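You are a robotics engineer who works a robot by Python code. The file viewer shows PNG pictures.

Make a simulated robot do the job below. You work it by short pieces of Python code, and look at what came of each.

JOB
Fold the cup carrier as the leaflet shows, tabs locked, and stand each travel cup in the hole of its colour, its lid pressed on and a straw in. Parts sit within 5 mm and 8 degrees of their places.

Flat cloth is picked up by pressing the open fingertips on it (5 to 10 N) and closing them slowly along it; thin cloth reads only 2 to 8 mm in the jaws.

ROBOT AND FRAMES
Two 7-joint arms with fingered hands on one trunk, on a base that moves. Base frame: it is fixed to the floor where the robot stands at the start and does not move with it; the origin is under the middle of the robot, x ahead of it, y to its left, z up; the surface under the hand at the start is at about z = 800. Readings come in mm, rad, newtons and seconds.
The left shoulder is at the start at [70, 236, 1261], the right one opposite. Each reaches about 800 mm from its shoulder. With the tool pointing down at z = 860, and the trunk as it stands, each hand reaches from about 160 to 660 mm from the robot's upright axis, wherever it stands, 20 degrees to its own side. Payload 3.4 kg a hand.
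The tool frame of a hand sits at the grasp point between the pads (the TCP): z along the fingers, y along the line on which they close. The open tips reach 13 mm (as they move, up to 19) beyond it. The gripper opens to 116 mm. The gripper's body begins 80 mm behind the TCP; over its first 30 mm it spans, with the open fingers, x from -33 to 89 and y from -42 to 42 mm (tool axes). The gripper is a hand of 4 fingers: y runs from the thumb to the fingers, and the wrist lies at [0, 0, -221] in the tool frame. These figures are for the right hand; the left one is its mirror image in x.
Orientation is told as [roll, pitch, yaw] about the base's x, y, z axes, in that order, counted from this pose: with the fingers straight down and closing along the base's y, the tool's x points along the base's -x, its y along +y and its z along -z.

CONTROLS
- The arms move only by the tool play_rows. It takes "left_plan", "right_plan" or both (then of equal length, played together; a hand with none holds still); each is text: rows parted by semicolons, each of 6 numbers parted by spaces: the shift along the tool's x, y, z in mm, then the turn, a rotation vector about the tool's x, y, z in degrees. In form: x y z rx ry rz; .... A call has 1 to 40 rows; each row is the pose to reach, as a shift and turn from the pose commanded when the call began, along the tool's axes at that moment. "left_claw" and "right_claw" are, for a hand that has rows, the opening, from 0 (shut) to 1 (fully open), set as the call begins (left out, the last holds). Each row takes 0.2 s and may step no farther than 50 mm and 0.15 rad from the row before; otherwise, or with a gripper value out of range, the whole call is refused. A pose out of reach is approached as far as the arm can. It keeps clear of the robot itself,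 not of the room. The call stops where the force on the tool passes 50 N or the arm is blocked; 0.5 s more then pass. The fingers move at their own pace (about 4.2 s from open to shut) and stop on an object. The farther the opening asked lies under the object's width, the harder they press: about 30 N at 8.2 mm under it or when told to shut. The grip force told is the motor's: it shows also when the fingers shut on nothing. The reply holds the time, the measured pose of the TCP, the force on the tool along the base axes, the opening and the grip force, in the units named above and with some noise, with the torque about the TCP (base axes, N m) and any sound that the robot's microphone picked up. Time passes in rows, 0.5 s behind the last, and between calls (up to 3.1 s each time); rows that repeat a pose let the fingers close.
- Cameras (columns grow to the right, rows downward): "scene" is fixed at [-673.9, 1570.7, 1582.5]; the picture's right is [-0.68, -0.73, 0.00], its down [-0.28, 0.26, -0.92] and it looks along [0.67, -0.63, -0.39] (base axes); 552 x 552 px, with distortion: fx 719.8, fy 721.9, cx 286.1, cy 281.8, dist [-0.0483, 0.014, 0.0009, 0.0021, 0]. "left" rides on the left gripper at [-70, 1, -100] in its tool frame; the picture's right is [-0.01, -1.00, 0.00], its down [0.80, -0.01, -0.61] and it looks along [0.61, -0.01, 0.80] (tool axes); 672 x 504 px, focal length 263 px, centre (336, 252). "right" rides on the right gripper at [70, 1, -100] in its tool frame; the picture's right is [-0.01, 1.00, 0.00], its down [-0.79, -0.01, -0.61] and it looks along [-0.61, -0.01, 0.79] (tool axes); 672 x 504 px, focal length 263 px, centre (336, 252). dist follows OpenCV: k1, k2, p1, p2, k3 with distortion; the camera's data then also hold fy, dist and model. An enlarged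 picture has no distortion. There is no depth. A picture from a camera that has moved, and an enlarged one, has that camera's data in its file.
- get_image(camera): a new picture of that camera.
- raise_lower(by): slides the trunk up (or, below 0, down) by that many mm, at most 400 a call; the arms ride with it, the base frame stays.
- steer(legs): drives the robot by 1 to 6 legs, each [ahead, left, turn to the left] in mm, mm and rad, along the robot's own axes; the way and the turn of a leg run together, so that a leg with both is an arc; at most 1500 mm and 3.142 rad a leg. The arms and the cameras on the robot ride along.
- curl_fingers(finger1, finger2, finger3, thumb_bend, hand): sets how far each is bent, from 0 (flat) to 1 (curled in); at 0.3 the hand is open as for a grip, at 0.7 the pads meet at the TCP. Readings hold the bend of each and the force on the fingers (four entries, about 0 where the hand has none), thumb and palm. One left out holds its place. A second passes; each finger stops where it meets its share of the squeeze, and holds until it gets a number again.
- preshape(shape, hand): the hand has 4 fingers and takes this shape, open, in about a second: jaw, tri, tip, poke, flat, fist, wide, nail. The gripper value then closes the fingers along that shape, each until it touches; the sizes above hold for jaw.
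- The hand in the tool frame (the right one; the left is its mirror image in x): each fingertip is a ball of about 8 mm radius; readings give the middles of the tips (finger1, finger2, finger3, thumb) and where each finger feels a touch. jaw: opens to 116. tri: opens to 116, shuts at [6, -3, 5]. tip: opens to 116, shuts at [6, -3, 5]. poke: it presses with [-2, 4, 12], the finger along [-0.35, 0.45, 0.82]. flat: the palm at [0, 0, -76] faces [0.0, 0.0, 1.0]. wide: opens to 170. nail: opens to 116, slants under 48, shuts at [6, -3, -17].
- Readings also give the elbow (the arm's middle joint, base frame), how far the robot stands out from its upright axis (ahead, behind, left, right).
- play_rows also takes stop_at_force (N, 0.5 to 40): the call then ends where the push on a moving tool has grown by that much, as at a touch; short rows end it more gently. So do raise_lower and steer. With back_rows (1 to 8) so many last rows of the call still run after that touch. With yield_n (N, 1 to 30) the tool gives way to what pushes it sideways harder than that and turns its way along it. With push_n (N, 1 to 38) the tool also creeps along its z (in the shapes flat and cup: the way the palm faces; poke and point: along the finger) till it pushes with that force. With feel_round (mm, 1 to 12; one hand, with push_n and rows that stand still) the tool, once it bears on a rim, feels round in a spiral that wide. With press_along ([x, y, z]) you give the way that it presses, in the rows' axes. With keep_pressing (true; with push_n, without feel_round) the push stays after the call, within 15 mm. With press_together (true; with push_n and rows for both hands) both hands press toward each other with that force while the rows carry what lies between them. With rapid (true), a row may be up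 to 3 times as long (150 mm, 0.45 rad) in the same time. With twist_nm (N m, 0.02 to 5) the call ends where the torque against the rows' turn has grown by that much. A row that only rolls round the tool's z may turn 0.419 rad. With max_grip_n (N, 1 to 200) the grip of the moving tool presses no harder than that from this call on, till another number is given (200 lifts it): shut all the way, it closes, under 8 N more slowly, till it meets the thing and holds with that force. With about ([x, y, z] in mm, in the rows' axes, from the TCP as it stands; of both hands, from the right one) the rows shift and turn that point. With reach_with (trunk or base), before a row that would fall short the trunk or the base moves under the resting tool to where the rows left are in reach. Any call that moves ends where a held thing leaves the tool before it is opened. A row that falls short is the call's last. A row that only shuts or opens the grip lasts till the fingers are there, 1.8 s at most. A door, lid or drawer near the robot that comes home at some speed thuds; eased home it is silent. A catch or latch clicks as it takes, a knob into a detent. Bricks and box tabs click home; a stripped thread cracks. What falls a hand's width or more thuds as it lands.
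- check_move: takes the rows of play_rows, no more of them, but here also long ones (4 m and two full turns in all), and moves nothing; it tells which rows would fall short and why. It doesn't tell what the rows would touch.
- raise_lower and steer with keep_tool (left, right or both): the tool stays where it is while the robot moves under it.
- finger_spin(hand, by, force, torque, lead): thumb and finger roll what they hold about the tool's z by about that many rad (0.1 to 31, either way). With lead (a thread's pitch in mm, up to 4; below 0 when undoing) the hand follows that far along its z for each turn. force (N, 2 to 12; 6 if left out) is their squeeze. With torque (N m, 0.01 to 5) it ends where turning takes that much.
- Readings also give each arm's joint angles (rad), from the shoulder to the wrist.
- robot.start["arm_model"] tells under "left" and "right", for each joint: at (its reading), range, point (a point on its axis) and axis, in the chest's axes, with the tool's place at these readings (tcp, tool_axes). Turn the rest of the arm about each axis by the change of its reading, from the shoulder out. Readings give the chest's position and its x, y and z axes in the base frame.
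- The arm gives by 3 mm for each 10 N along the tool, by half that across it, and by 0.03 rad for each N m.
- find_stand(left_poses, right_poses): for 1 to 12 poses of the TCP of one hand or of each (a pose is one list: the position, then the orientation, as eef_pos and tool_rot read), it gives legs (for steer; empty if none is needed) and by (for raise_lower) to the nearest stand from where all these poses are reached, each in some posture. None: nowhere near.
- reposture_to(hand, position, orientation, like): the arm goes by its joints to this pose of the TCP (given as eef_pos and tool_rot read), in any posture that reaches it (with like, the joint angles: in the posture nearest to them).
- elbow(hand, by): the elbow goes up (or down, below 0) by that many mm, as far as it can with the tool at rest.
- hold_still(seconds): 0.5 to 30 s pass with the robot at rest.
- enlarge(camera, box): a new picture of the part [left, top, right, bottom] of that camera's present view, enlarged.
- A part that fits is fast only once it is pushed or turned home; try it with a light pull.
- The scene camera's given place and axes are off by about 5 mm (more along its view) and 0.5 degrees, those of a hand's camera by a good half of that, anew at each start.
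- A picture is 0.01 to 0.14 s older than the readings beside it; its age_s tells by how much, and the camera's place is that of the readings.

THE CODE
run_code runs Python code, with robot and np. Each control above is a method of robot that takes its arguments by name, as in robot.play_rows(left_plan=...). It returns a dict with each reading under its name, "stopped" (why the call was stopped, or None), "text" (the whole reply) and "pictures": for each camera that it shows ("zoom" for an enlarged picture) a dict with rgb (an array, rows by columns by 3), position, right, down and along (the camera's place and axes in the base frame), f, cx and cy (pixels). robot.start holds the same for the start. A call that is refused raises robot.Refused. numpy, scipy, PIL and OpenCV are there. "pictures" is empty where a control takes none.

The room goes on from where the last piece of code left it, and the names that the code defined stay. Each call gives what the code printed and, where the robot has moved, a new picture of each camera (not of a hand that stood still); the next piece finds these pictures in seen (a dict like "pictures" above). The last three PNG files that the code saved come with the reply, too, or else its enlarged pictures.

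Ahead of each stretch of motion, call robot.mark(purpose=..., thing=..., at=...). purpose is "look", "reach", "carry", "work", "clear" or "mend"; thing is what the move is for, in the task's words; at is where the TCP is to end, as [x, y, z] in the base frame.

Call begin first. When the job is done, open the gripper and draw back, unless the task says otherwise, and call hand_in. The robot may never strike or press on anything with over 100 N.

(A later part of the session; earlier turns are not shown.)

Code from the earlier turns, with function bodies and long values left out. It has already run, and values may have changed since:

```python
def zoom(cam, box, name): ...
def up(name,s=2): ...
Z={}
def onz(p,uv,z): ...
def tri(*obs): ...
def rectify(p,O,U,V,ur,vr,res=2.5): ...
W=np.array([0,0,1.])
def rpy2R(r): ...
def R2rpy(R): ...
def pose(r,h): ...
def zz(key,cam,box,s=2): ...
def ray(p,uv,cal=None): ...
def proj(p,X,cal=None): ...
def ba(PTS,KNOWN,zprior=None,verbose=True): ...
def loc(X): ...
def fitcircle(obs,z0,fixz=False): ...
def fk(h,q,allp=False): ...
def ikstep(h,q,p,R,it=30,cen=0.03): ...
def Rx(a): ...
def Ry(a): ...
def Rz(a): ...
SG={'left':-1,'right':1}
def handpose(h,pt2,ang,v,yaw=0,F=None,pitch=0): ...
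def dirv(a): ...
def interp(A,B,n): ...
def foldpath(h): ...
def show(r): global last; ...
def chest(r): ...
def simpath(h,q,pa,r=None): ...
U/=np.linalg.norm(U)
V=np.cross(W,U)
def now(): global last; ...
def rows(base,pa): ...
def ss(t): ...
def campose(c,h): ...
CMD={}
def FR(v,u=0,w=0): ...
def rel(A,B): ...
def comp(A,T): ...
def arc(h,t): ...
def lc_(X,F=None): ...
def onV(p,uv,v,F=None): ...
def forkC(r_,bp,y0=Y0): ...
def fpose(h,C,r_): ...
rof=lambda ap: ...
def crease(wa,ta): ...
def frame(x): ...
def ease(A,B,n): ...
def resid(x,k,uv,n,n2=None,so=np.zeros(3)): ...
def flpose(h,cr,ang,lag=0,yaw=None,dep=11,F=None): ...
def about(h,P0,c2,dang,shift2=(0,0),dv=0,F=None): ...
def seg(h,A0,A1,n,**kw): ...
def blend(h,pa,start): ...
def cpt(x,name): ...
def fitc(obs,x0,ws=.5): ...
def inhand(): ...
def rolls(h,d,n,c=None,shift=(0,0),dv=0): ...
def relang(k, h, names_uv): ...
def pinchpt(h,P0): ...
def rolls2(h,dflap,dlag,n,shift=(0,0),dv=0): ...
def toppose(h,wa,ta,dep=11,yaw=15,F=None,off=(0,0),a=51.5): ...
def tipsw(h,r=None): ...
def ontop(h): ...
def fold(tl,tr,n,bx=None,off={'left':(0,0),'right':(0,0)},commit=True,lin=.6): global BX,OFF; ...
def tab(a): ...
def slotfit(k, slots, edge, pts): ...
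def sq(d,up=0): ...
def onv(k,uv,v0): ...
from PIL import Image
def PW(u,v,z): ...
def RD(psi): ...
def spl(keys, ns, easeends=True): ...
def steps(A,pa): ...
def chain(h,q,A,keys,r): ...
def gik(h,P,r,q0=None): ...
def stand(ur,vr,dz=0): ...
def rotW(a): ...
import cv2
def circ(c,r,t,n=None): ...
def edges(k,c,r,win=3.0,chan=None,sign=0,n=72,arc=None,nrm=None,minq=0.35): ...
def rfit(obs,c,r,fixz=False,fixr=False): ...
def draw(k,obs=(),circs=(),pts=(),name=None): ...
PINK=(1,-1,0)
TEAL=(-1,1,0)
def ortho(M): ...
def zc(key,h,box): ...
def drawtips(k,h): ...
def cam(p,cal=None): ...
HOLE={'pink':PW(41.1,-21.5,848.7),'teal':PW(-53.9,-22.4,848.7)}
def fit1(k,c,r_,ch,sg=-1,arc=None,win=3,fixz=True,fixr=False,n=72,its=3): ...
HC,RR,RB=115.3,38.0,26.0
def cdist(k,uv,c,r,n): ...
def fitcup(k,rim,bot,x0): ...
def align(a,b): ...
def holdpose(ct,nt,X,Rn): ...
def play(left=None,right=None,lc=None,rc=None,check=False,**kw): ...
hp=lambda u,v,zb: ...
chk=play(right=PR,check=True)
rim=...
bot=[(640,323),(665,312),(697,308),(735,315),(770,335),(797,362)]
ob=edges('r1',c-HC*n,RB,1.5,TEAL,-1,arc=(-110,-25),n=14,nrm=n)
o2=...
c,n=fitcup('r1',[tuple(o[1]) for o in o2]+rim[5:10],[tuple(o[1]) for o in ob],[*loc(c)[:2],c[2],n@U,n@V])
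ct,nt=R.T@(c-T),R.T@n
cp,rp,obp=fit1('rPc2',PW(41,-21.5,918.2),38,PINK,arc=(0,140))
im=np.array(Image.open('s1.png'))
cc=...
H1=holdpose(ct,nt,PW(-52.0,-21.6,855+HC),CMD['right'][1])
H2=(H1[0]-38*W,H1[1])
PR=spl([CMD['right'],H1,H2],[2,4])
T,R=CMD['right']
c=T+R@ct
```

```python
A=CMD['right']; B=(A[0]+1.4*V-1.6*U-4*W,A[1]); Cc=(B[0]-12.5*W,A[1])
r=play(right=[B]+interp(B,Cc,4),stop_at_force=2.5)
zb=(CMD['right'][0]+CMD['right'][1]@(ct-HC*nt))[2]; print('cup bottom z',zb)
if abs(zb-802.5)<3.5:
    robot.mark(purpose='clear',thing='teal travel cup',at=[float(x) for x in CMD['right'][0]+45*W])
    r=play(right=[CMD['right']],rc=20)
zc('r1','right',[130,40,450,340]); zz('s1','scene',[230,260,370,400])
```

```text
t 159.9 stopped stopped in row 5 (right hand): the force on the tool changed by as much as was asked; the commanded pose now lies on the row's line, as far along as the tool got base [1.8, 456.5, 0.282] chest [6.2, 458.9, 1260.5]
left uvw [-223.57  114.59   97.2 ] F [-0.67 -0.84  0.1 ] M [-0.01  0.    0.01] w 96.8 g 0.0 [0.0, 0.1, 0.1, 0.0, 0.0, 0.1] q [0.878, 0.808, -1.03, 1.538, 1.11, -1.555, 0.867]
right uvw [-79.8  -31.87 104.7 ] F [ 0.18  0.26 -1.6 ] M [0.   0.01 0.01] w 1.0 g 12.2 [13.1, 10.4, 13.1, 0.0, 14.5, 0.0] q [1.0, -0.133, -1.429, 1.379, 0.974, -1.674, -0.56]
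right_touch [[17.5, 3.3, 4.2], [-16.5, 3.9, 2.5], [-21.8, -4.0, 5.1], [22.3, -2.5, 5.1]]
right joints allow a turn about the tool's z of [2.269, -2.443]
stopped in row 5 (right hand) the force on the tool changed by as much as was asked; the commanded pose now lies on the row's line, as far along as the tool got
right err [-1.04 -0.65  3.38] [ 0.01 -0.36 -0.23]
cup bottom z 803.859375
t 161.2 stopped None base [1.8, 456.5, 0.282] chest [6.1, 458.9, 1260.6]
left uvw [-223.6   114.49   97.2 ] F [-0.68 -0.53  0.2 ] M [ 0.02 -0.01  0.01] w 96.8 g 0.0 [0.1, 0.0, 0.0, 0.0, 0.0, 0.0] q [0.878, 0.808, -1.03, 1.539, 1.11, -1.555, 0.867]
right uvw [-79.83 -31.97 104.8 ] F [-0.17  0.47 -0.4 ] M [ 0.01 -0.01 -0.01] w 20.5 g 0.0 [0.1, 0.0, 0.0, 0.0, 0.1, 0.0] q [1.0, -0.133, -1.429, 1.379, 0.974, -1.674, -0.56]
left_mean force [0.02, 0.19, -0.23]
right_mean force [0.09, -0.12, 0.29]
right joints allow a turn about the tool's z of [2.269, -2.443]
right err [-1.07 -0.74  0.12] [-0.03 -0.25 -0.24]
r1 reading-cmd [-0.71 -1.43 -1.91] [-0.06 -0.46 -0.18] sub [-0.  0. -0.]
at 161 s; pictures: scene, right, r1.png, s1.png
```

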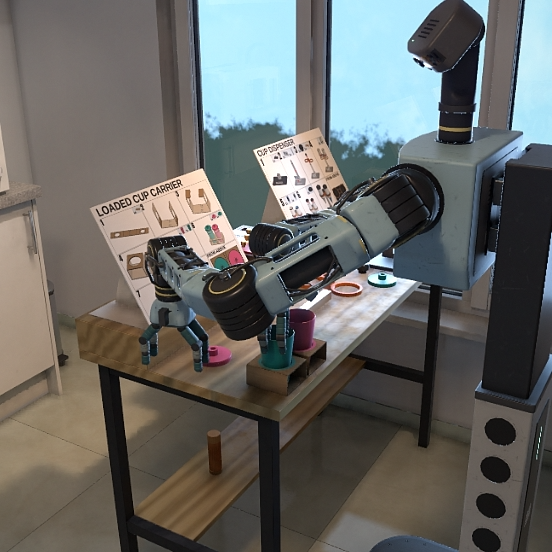

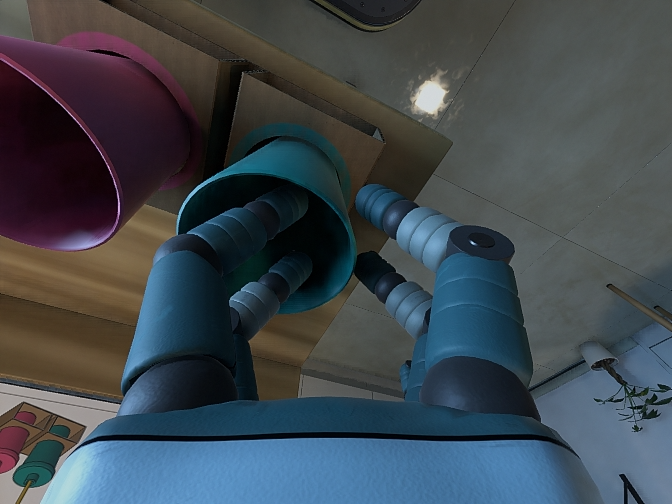

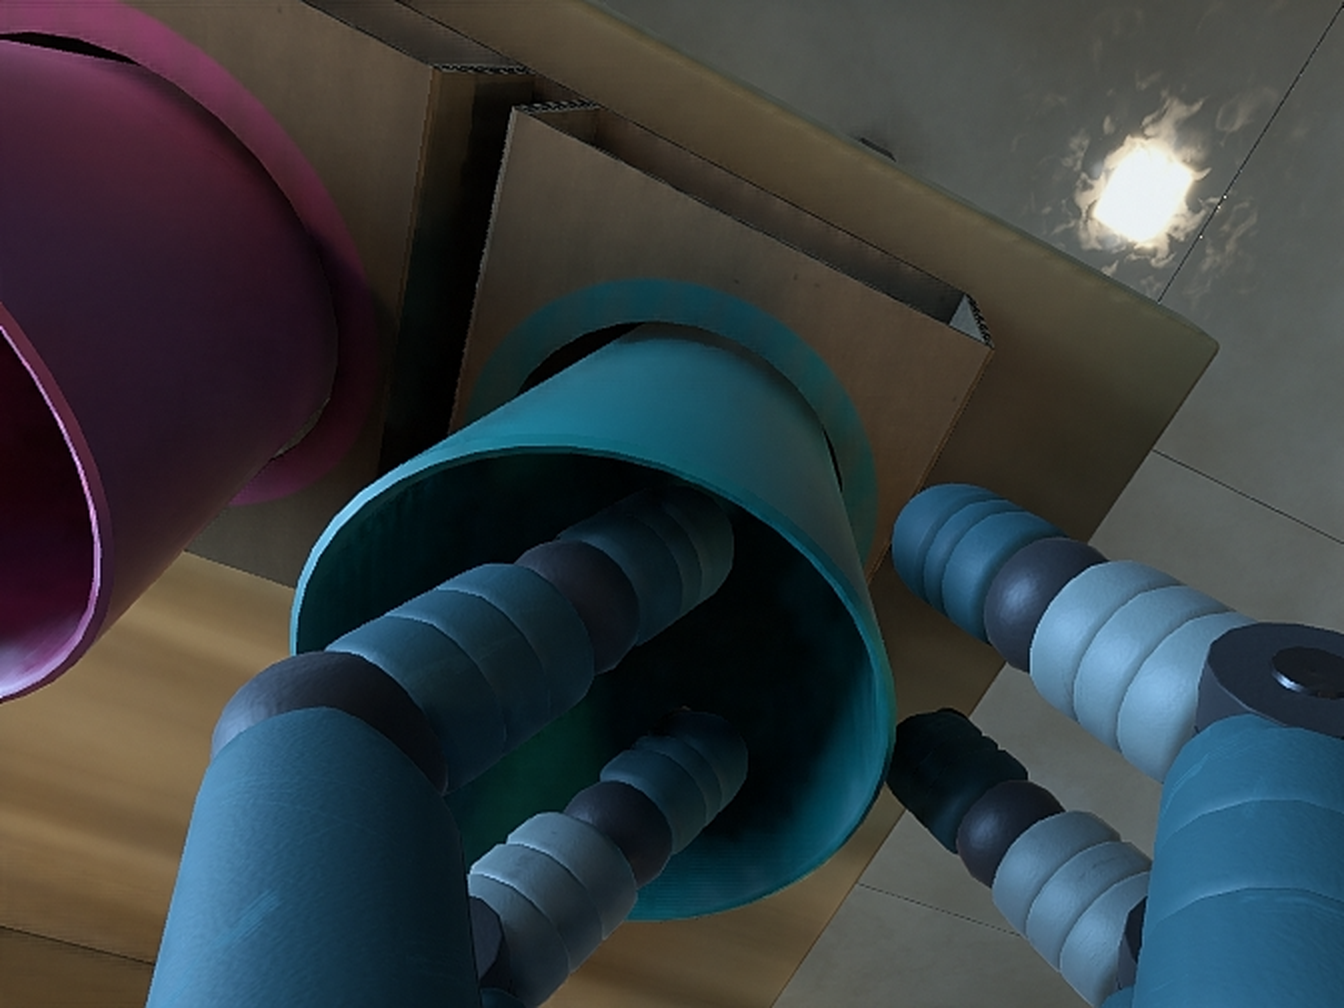

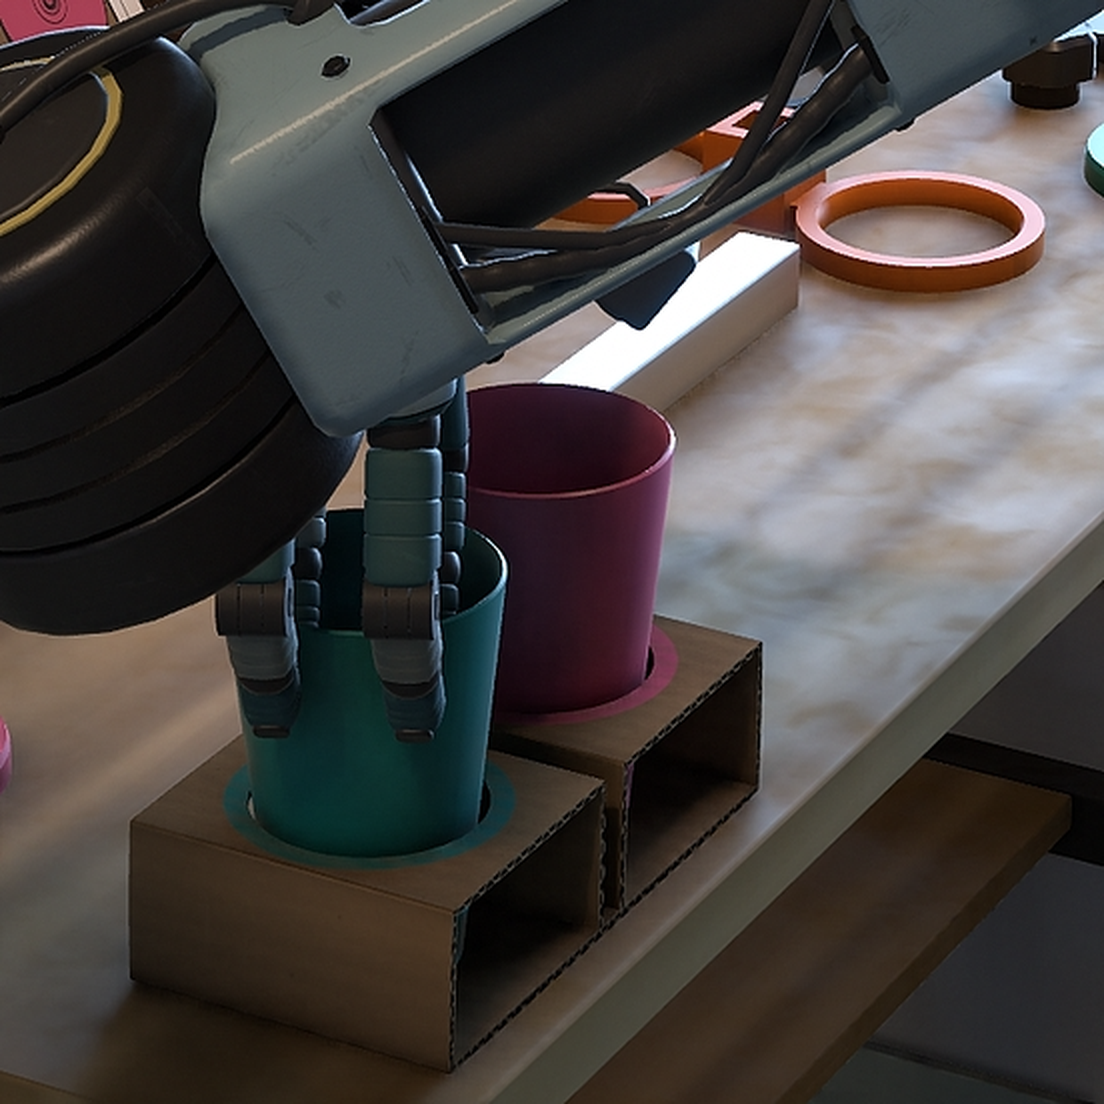

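```python
A=CMD['right']; HT=(PW(580,6,872),RD(40))
PR=spl([A,(A[0]+32*W,A[1]),(PW(-10,-30,958),A[1]),(PW(330,-15,935),RD(33)),HT],[3,3,8,8])
AL=CMD['left']; HL=(PW(-37,160,868),RD(-75))
PL=[AL]*8+ease(AL,HL,14)
print(steps(A,PR),steps(AL,PL))
Q,E=simpath('right',last['right_joint angles'],PR); print(np.c_[Q,E][::4])
chk=play(PL,PR,check=True)
if 'every row is in reach' in chk['text'] and steps(A,PR)[0]<50:
    robot.mark(purpose='reach',thing='pink lid and teal lid',at=[float(x) for x in PW(-37,160,813)])
    r=play(PL,PR,rc=96)
    zc('lL','left',[186,90,486,330]); zc('rL','right',[136,60,536,360]); zz('s1','scene',[180,270,340,410])
```

```text
(np.float64(47.95285876744981), np.float64(0.02337879858210005)) (np.float64(20.62886380109423), np.float64(0.0001641203630267872))
[[ 1.01 -0.13 -1.42  1.38  0.99 -1.68 -0.57  0.  ]
 [ 1.08  0.01 -1.37  1.59  1.08 -1.77 -0.52  0.  ]
 [ 1.07  0.54 -1.35  2.02  1.16 -1.72 -0.64  0.  ]
 [ 0.96  1.18 -1.25  2.16  1.25 -1.49 -1.17  0.  ]
 [ 0.79  1.47 -1.15  1.9   1.38 -1.26 -1.76  0.  ]
 [ 0.67  1.42 -1.07  1.44  1.5  -1.17 -2.26  0.  ]]
every row is in reach
left fingertips at the last pose, as now bent (base frame): [[567.0, 702.0, 863.0], [547.0, 734.0, 863.0], [452.0, 676.0, 863.0], [471.0, 644.0, 863.0]]
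right fingertips at the last pose, as now bent (base frame): [[512.0, 48.0, 867.0], [533.0, 80.0, 868.0], [564.0, 60.0, 867.0], [542.0, 29.0, 867.0]]
t 167.0 stopped None base [1.8, 456.5, 0.282] chest [7.9, 455.8, 1260.5]
left uvw [-37.43 158.34  65.5 ] F [-0.09 -1.02  0.7 ] M [ 0.03 -0.01 -0.02] w 96.8 g 0.1 [0.1, 0.0, 0.0, 0.1, 0.0, 0.0] q [0.995, 0.201, -1.131, 1.035, 0.934, -1.52, 0.986]
right uvw [578.84   4.02  67.1 ] F [-0.21  0.69 -0.7 ] M [0.   0.   0.03] w 97.4 g 0.1 [0.0, 0.0, 0.0, 0.0, 0.0, 0.1] q [0.764, 1.44, -1.197, 1.445, 1.524, -1.131, -2.269]
left joints allow a turn about the tool's z of [4.014, -2.443]
right joints allow a turn about the tool's z of [5.236, -0.698]
left err [-0.43 -1.66  0.2 ] [ 0.11  0.03 -0.14]
right err [-1.16 -1.98 -2.2 ] [ 0.12  0.03 -0.38]
lL reading-cmd [ 0.17 -2.32 -1.8 ] [ 0.15  0.28 -0.14] sub [ 0. -0.  0.]
rL reading-cmd [-1.05 -2.49 -3.4 ] [ 0.06 -0.08 -0.43] sub [ 0. -0.  0.]
at 167 s; pictures: scene, right, left, lL.png, rL.png, s1.png
```

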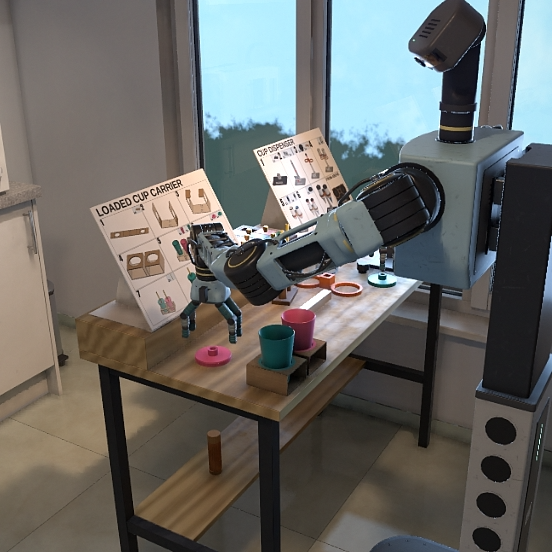

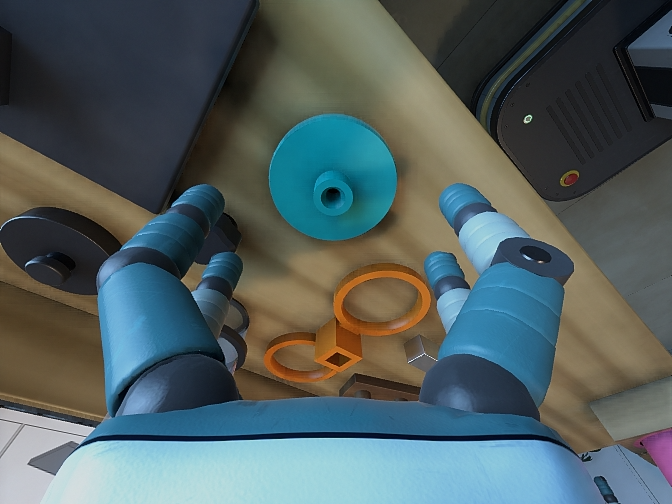

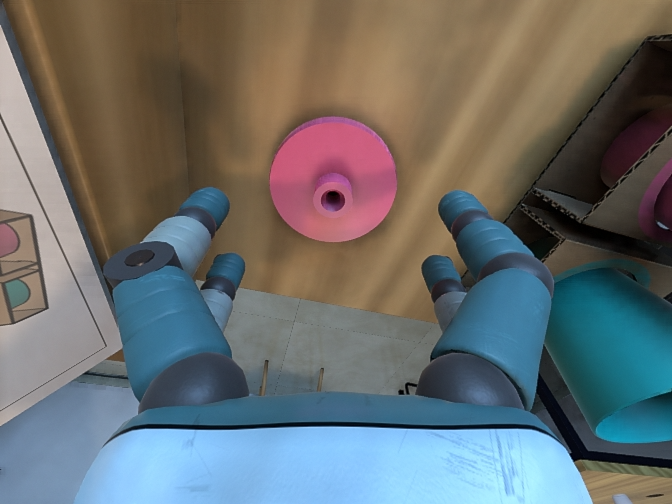

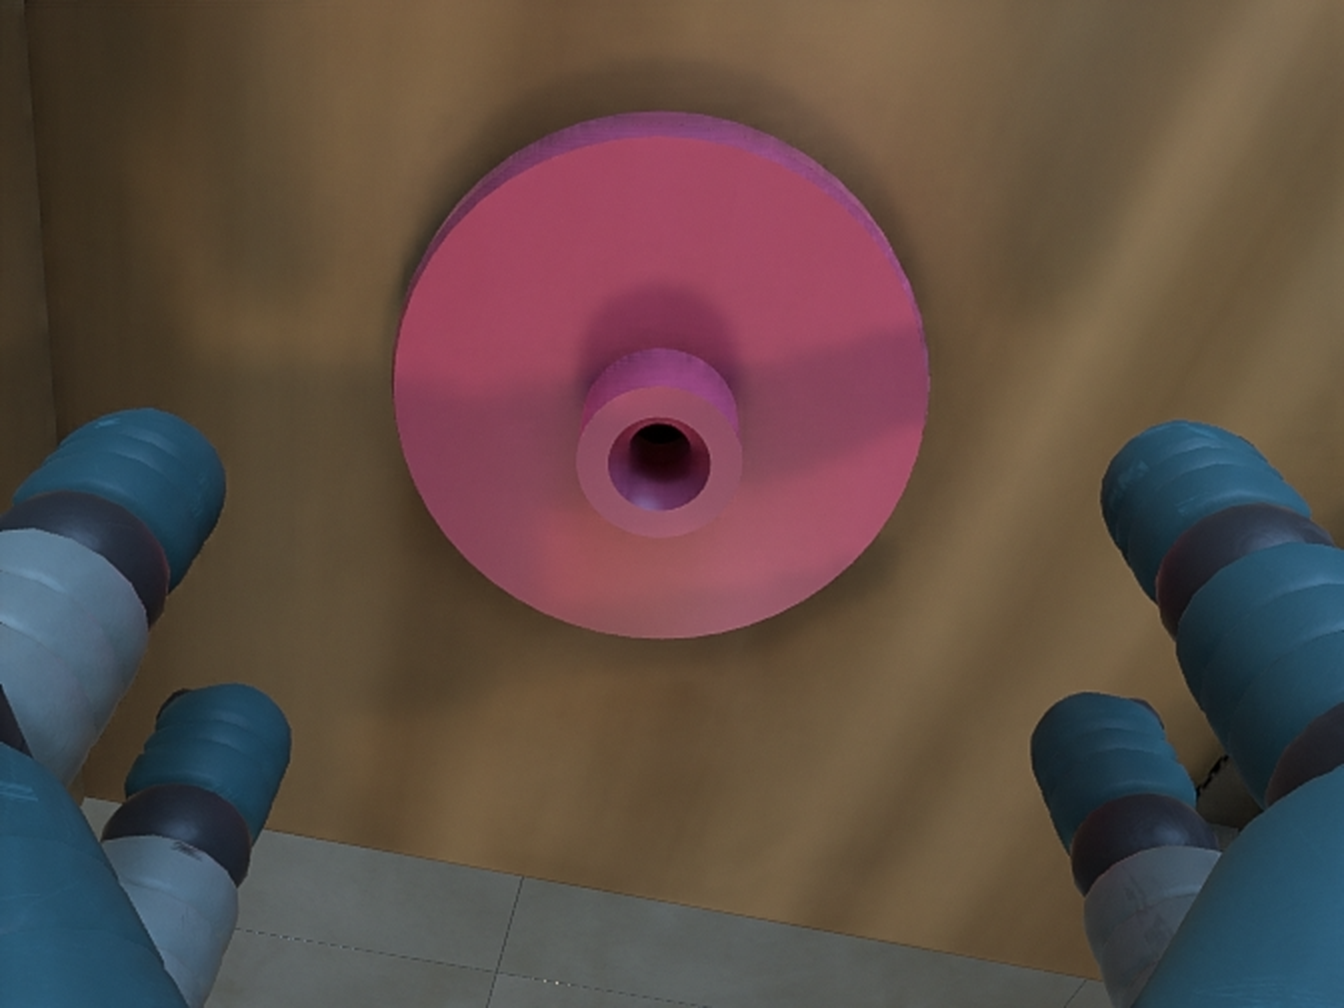

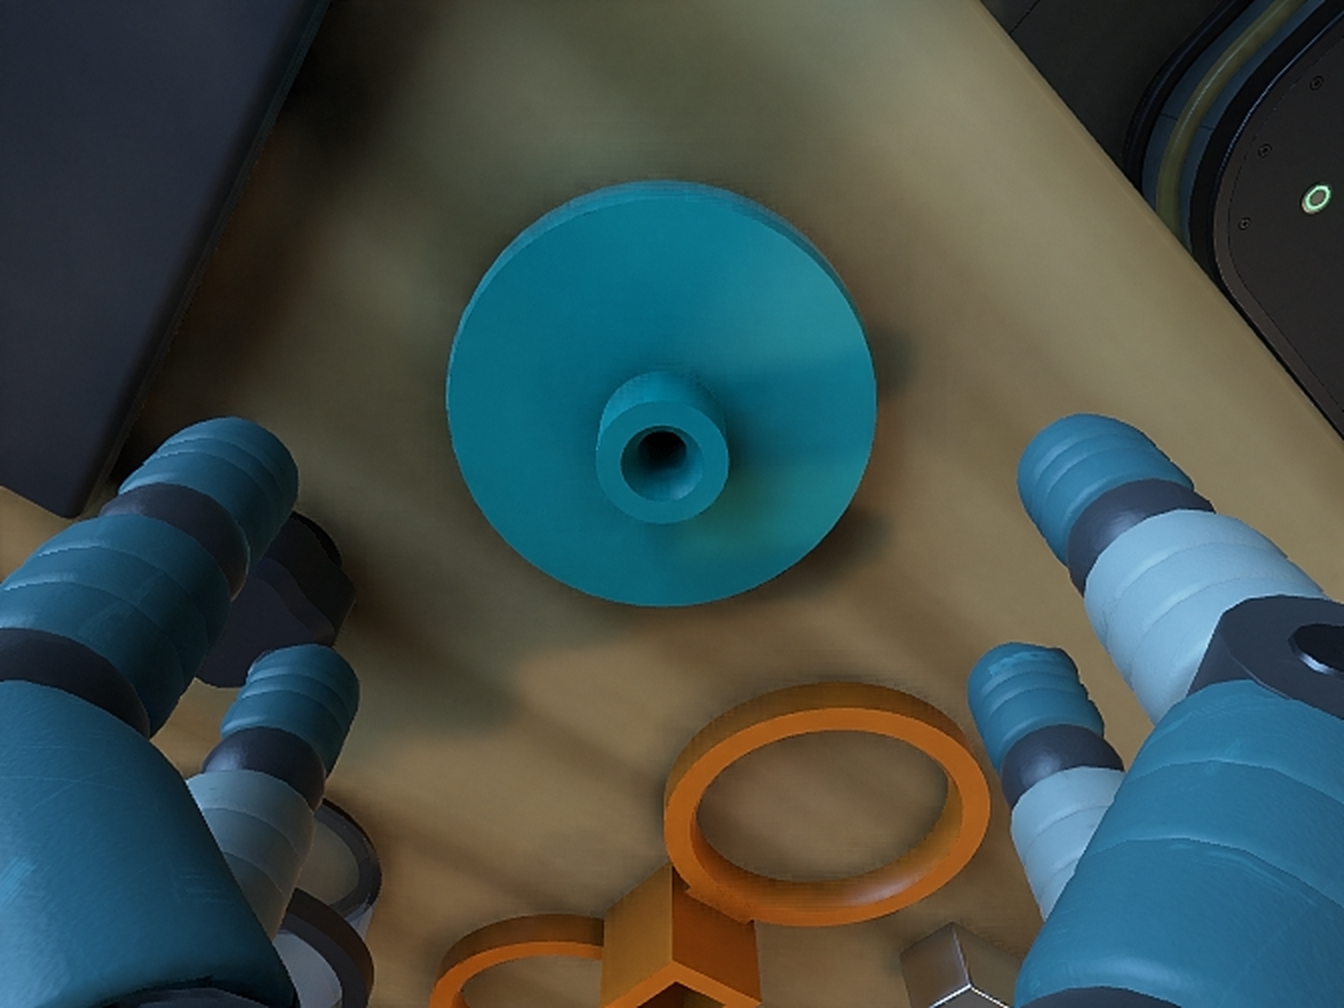

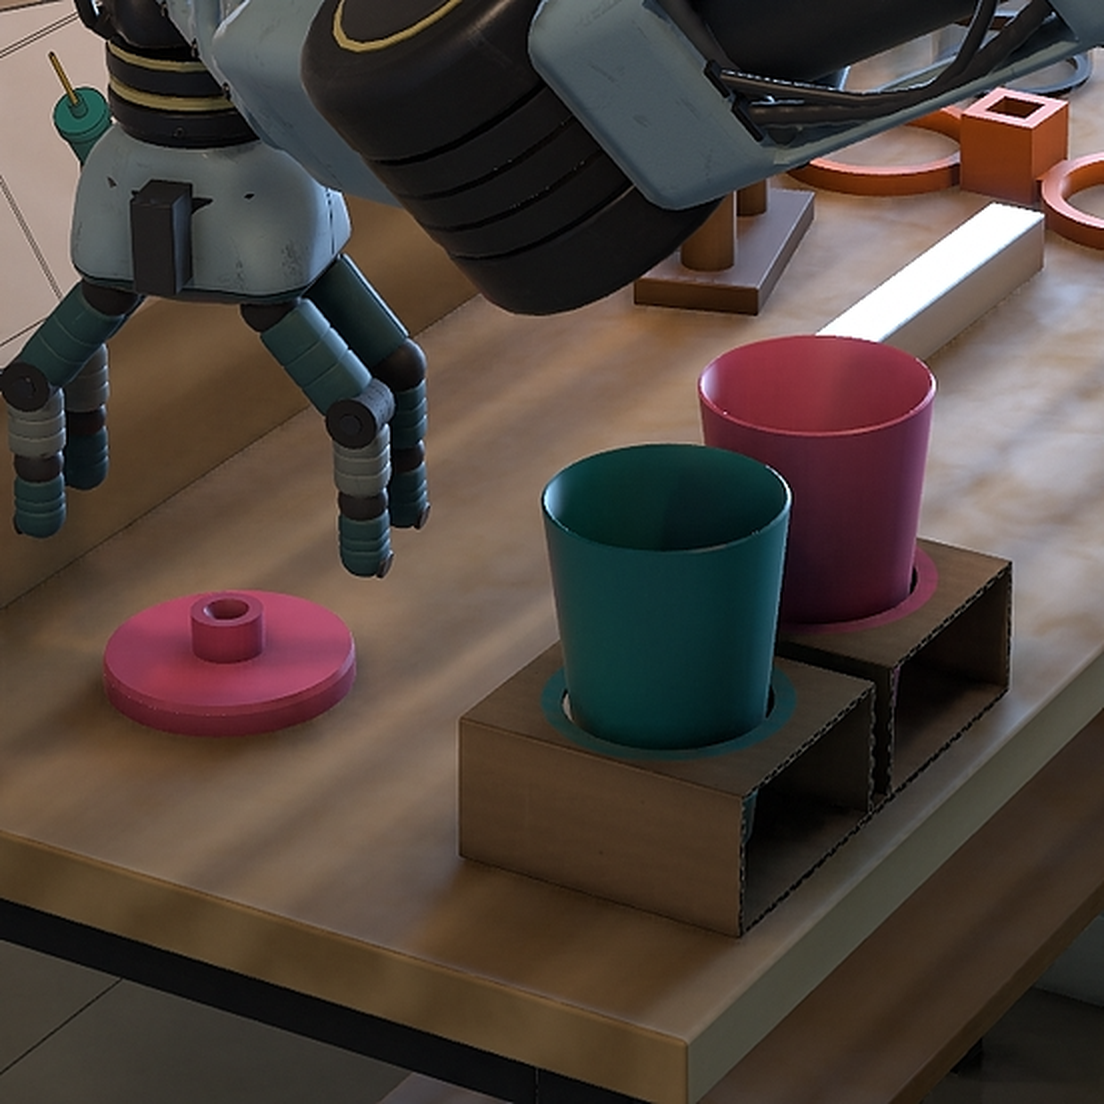

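```python
Z['sLoaded']=Z['s1']
zz('sLid','scene',[188,332,238,376])
cl,rl,ob=fit1('lL',PW(-37,160,811.5),40.5,PINK,arc=(90,245))
cs,rs,ob2=fit1('lL',np.r_[cl[:2],825.5],7.3,(1,1,1),sg=1,win=2)
cb,rb,ob3=fit1('lL',np.r_[cl[:2],800],41.5,PINK,arc=(-45,70),fixr=True)
draw('lL',ob+ob2+ob3,[(cl,rl),(cs,rs),(cs,11.8),(cb,rb)])
cr,rr_,ob=fit1('rL',PW(580,6,811.5),40.5,TEAL,arc=(50,210),win=5)
cs2,rs2,ob2=fit1('rL',np.r_[cr[:2],825.5],7.3,(1,1,1),sg=1,win=2)
tips=[np.r_[cr[:2],808]+RD(40)@np.array([x,y,0]) for x in (-19,19) for y in (-56.7,56.7)]
draw('rL',ob+ob2,[(cr,rr_),(cs2,rs2),(np.r_[cr[:2],800],41.5)]+[(t,8) for t in tips])
draw('sLid',[],[(cl,rl),(cs,11.8),(cb,rb)])
```

```text
lL [-34.55 161.14   8.8 ] z 811.5 r 40.99 e 0.027 72
lL [-34.9  161.17  22.8 ] z 825.5 r 7.36 e 0.102 64
lL [-34.37 161.11  -2.7 ] z 800.0 r 41.5 e 0.06 72
rL [580.2    5.53   8.8 ] z 811.5 r 41.07 e 0.037 72
rL [580.18   5.61  22.8 ] z 825.5 r 7.41 e 0.049 53
at 167 s; pictures: lL.png, rL.png, sLid.png
```

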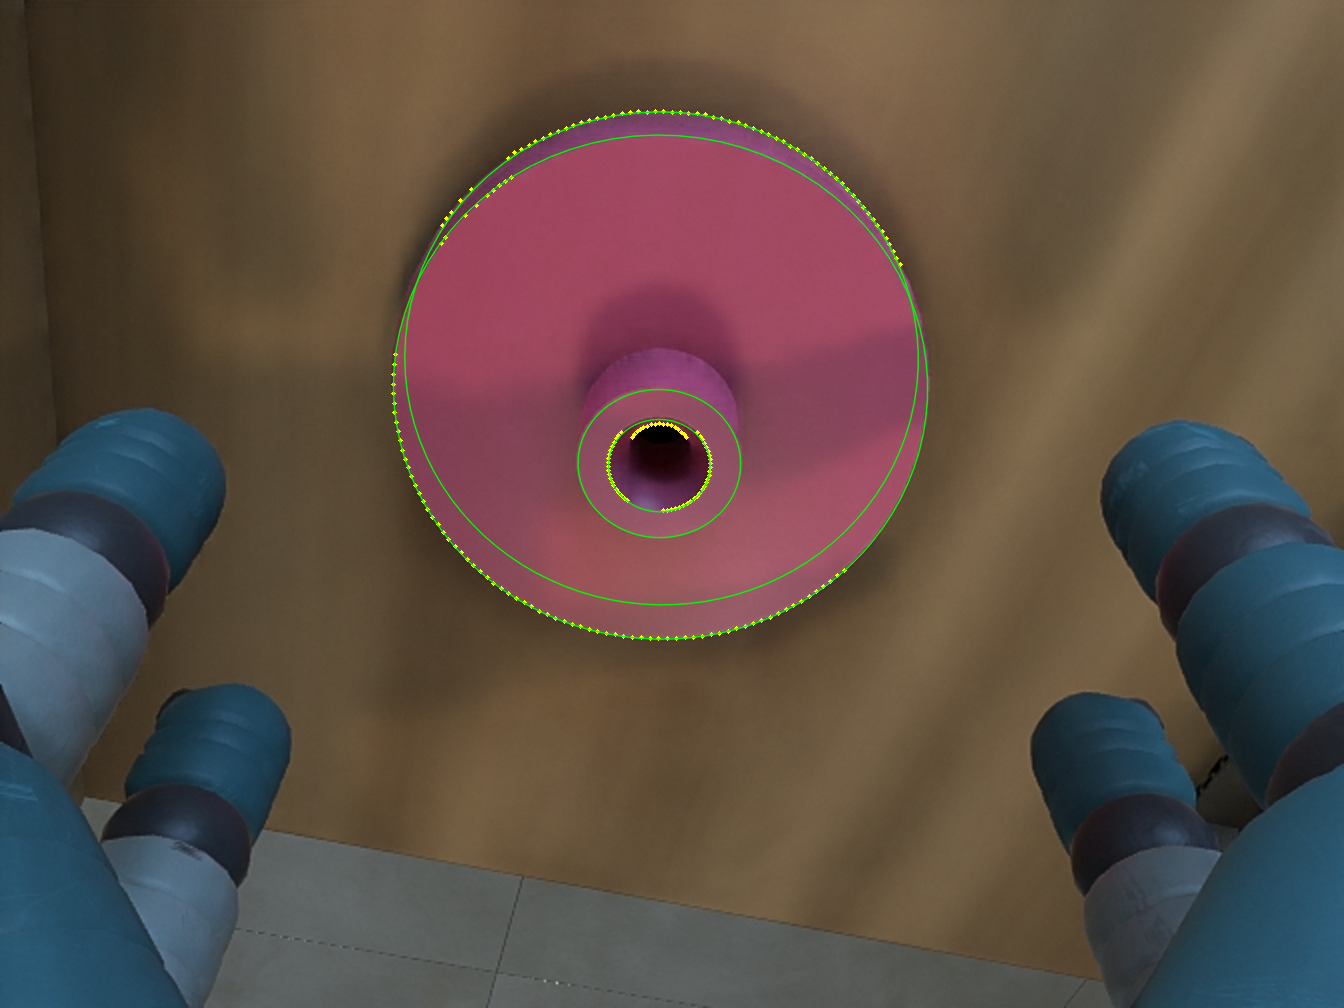

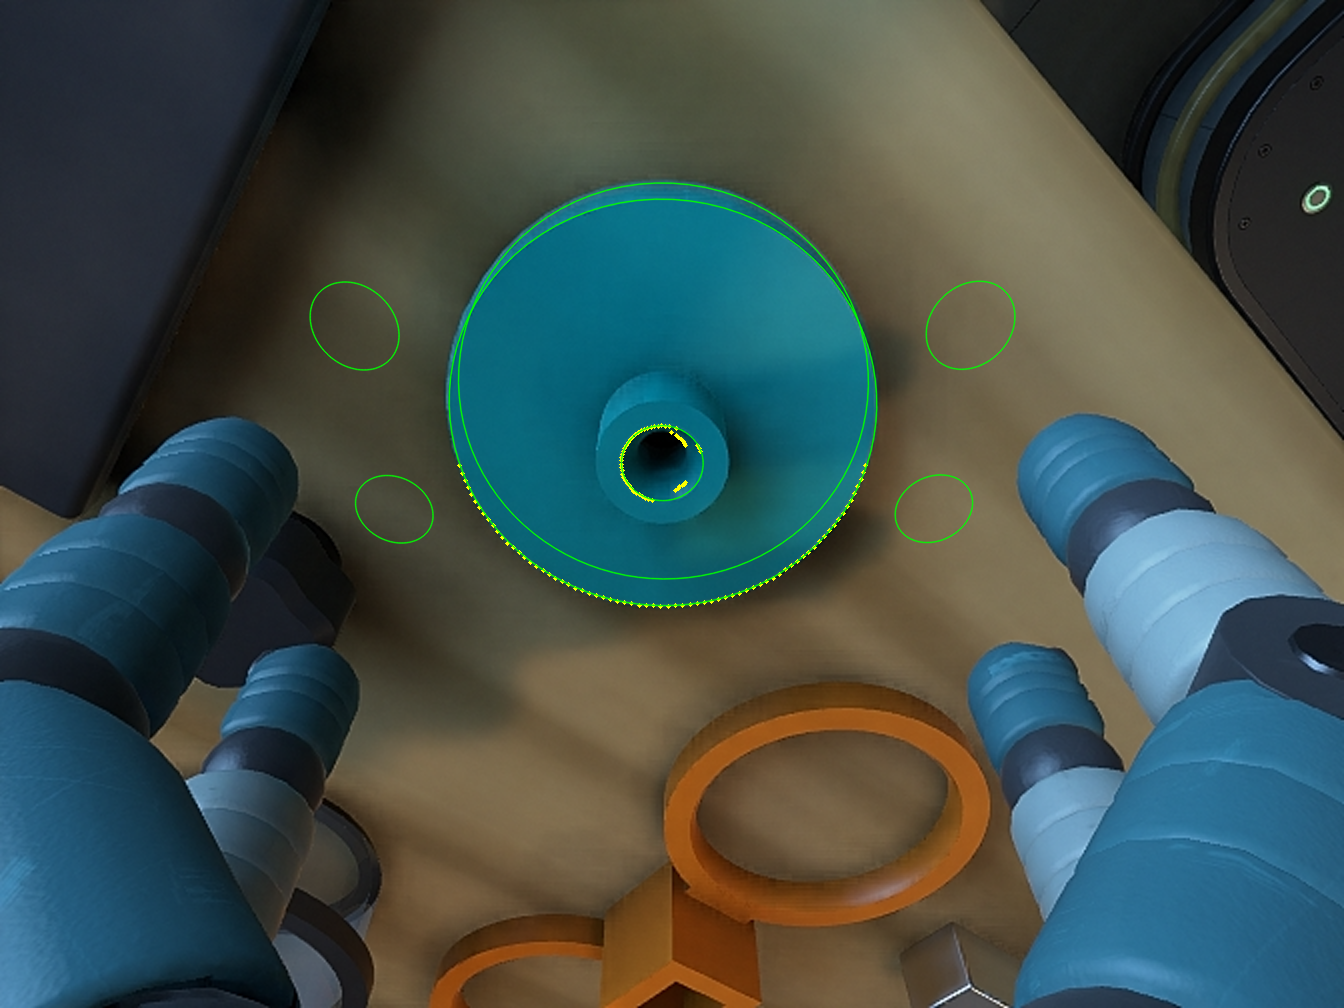

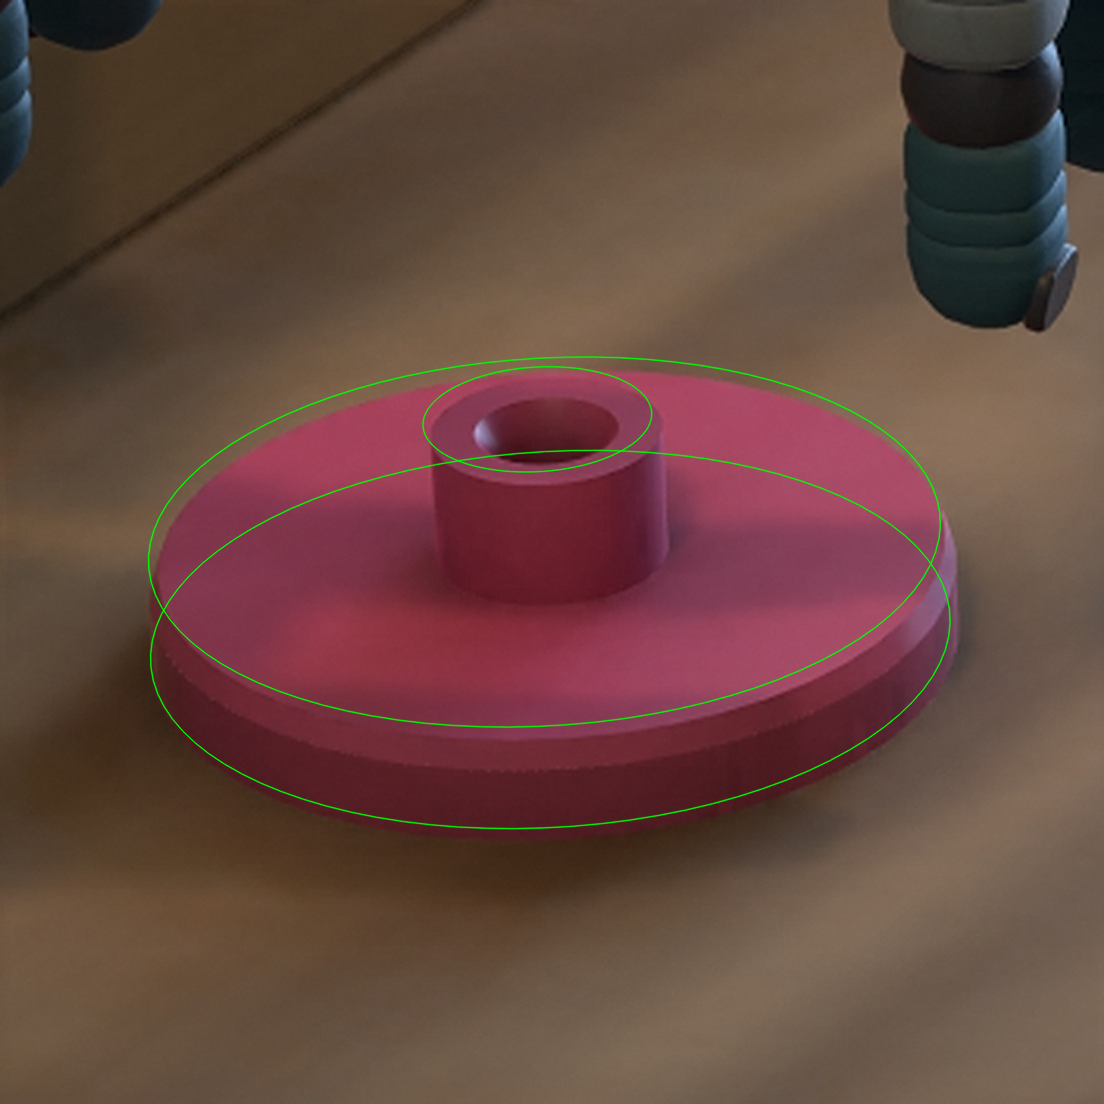

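```python
GLd=(PW(-34.8,161.0,822),RD(-75)); GRd=(PW(580.2,5.6,824),RD(40))
r=play(ease(CMD['left'],GLd,5),ease(CMD['right'],GRd,5),lc=90,rc=90)
if r['stopped'] is None and 'left_touch' not in r and 'right_touch' not in r:
    dz={h:pose(r,h)[0][2]-811.5 for h in SG}
    r=play(interp(GLd,(GLd[0]-dz['left']*W,GLd[1]),5),interp(GRd,(GRd[0]-dz['right']*W,GRd[1]),5),stop_at_force=3)
zc('l1','left',[166,110,506,365]); zc('r1','right',[166,110,506,365]); zz('s1','scene',[178,322,248,386])
```

```text
t 168.6 stopped None base [1.8, 456.5, 0.282] chest [7.9, 455.7, 1260.5]
left uvw [-35.65 159.06  20.1 ] F [ 0.01 -0.32  0.3 ] M [ 0.   -0.03  0.  ] w 89.5 g 0.0 [0.1, 0.1, 0.0, 0.0, 0.1, 0.0] q [0.955, 0.131, -1.147, 0.874, 0.901, -1.407, 0.93]
right uvw [579.15   2.99  20.5 ] F [0.36 0.52 0.6 ] M [ 0.02  0.05 -0.01] w 89.2 g 0.0 [0.1, 0.1, 0.0, 0.0, 0.1, 0.0] q [0.705, 1.342, -1.222, 1.325, 1.51, -1.04, -2.302]
left joints allow a turn about the tool's z of [4.014, -2.269]
right joints allow a turn about the tool's z of [5.236, -0.698]
left err [-0.85 -1.94  0.8 ] [ 0.08  0.14 -0.14]
right err [-1.05 -2.61 -0.8 ] [ 0.12  0.03 -0.38]
t 170.4 stopped stopped in row 5 (left hand): the force on the tool changed by as much as was asked; the commanded pose now lies on the row's line, as far along as the tool got base [1.8, 456.5, 0.282] chest [8.1, 455.7, 1260.5]
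left uvw [-35.81 159.94   9.7 ] F [0.12 0.07 0.9 ] M [-0.    0.02  0.02] w 89.6 g 0.0 [0.2, 0.2, 0.0, 0.0, 0.4, 0.1] q [0.948, 0.113, -1.148, 0.829, 0.895, -1.379, 0.911]
right uvw [579.8    4.47  12.2 ] F [ 0.3 -0.4 -0.1] M [ 0.06 -0.01 -0.01] w 89.2 g 0.0 [0.1, 0.0, 0.1, 0.0, 0.0, 0.0] q [0.696, 1.321, -1.223, 1.297, 1.508, -1.028, -2.311]
left joints allow a turn about the tool's z of [4.014, -2.269]
right joints allow a turn about the tool's z of [5.236, -0.698]
stopped in row 5 (left hand) the force on the tool changed by as much as was asked; the commanded pose now lies on the row's line, as far along as the tool got
left err [-1.01 -1.06  1.7 ] [ 0.08  0.14 -0.14]
right err [-0.4  -1.13  2.6 ] [ 0.17  0.07 -0.38]
l1 reading-cmd [ 0.2  -1.06 -2.1 ] [ 0.05  0.24 -0.13] sub [ 0. -0.  0.]
r1 reading-cmd [-0.5  -1.69 -1.67] [ 0.03  0.   -0.38] sub [-0. -0. -0.]
at 170 s; pictures: scene, right, left, l1.png, r1.png, s1.png
```

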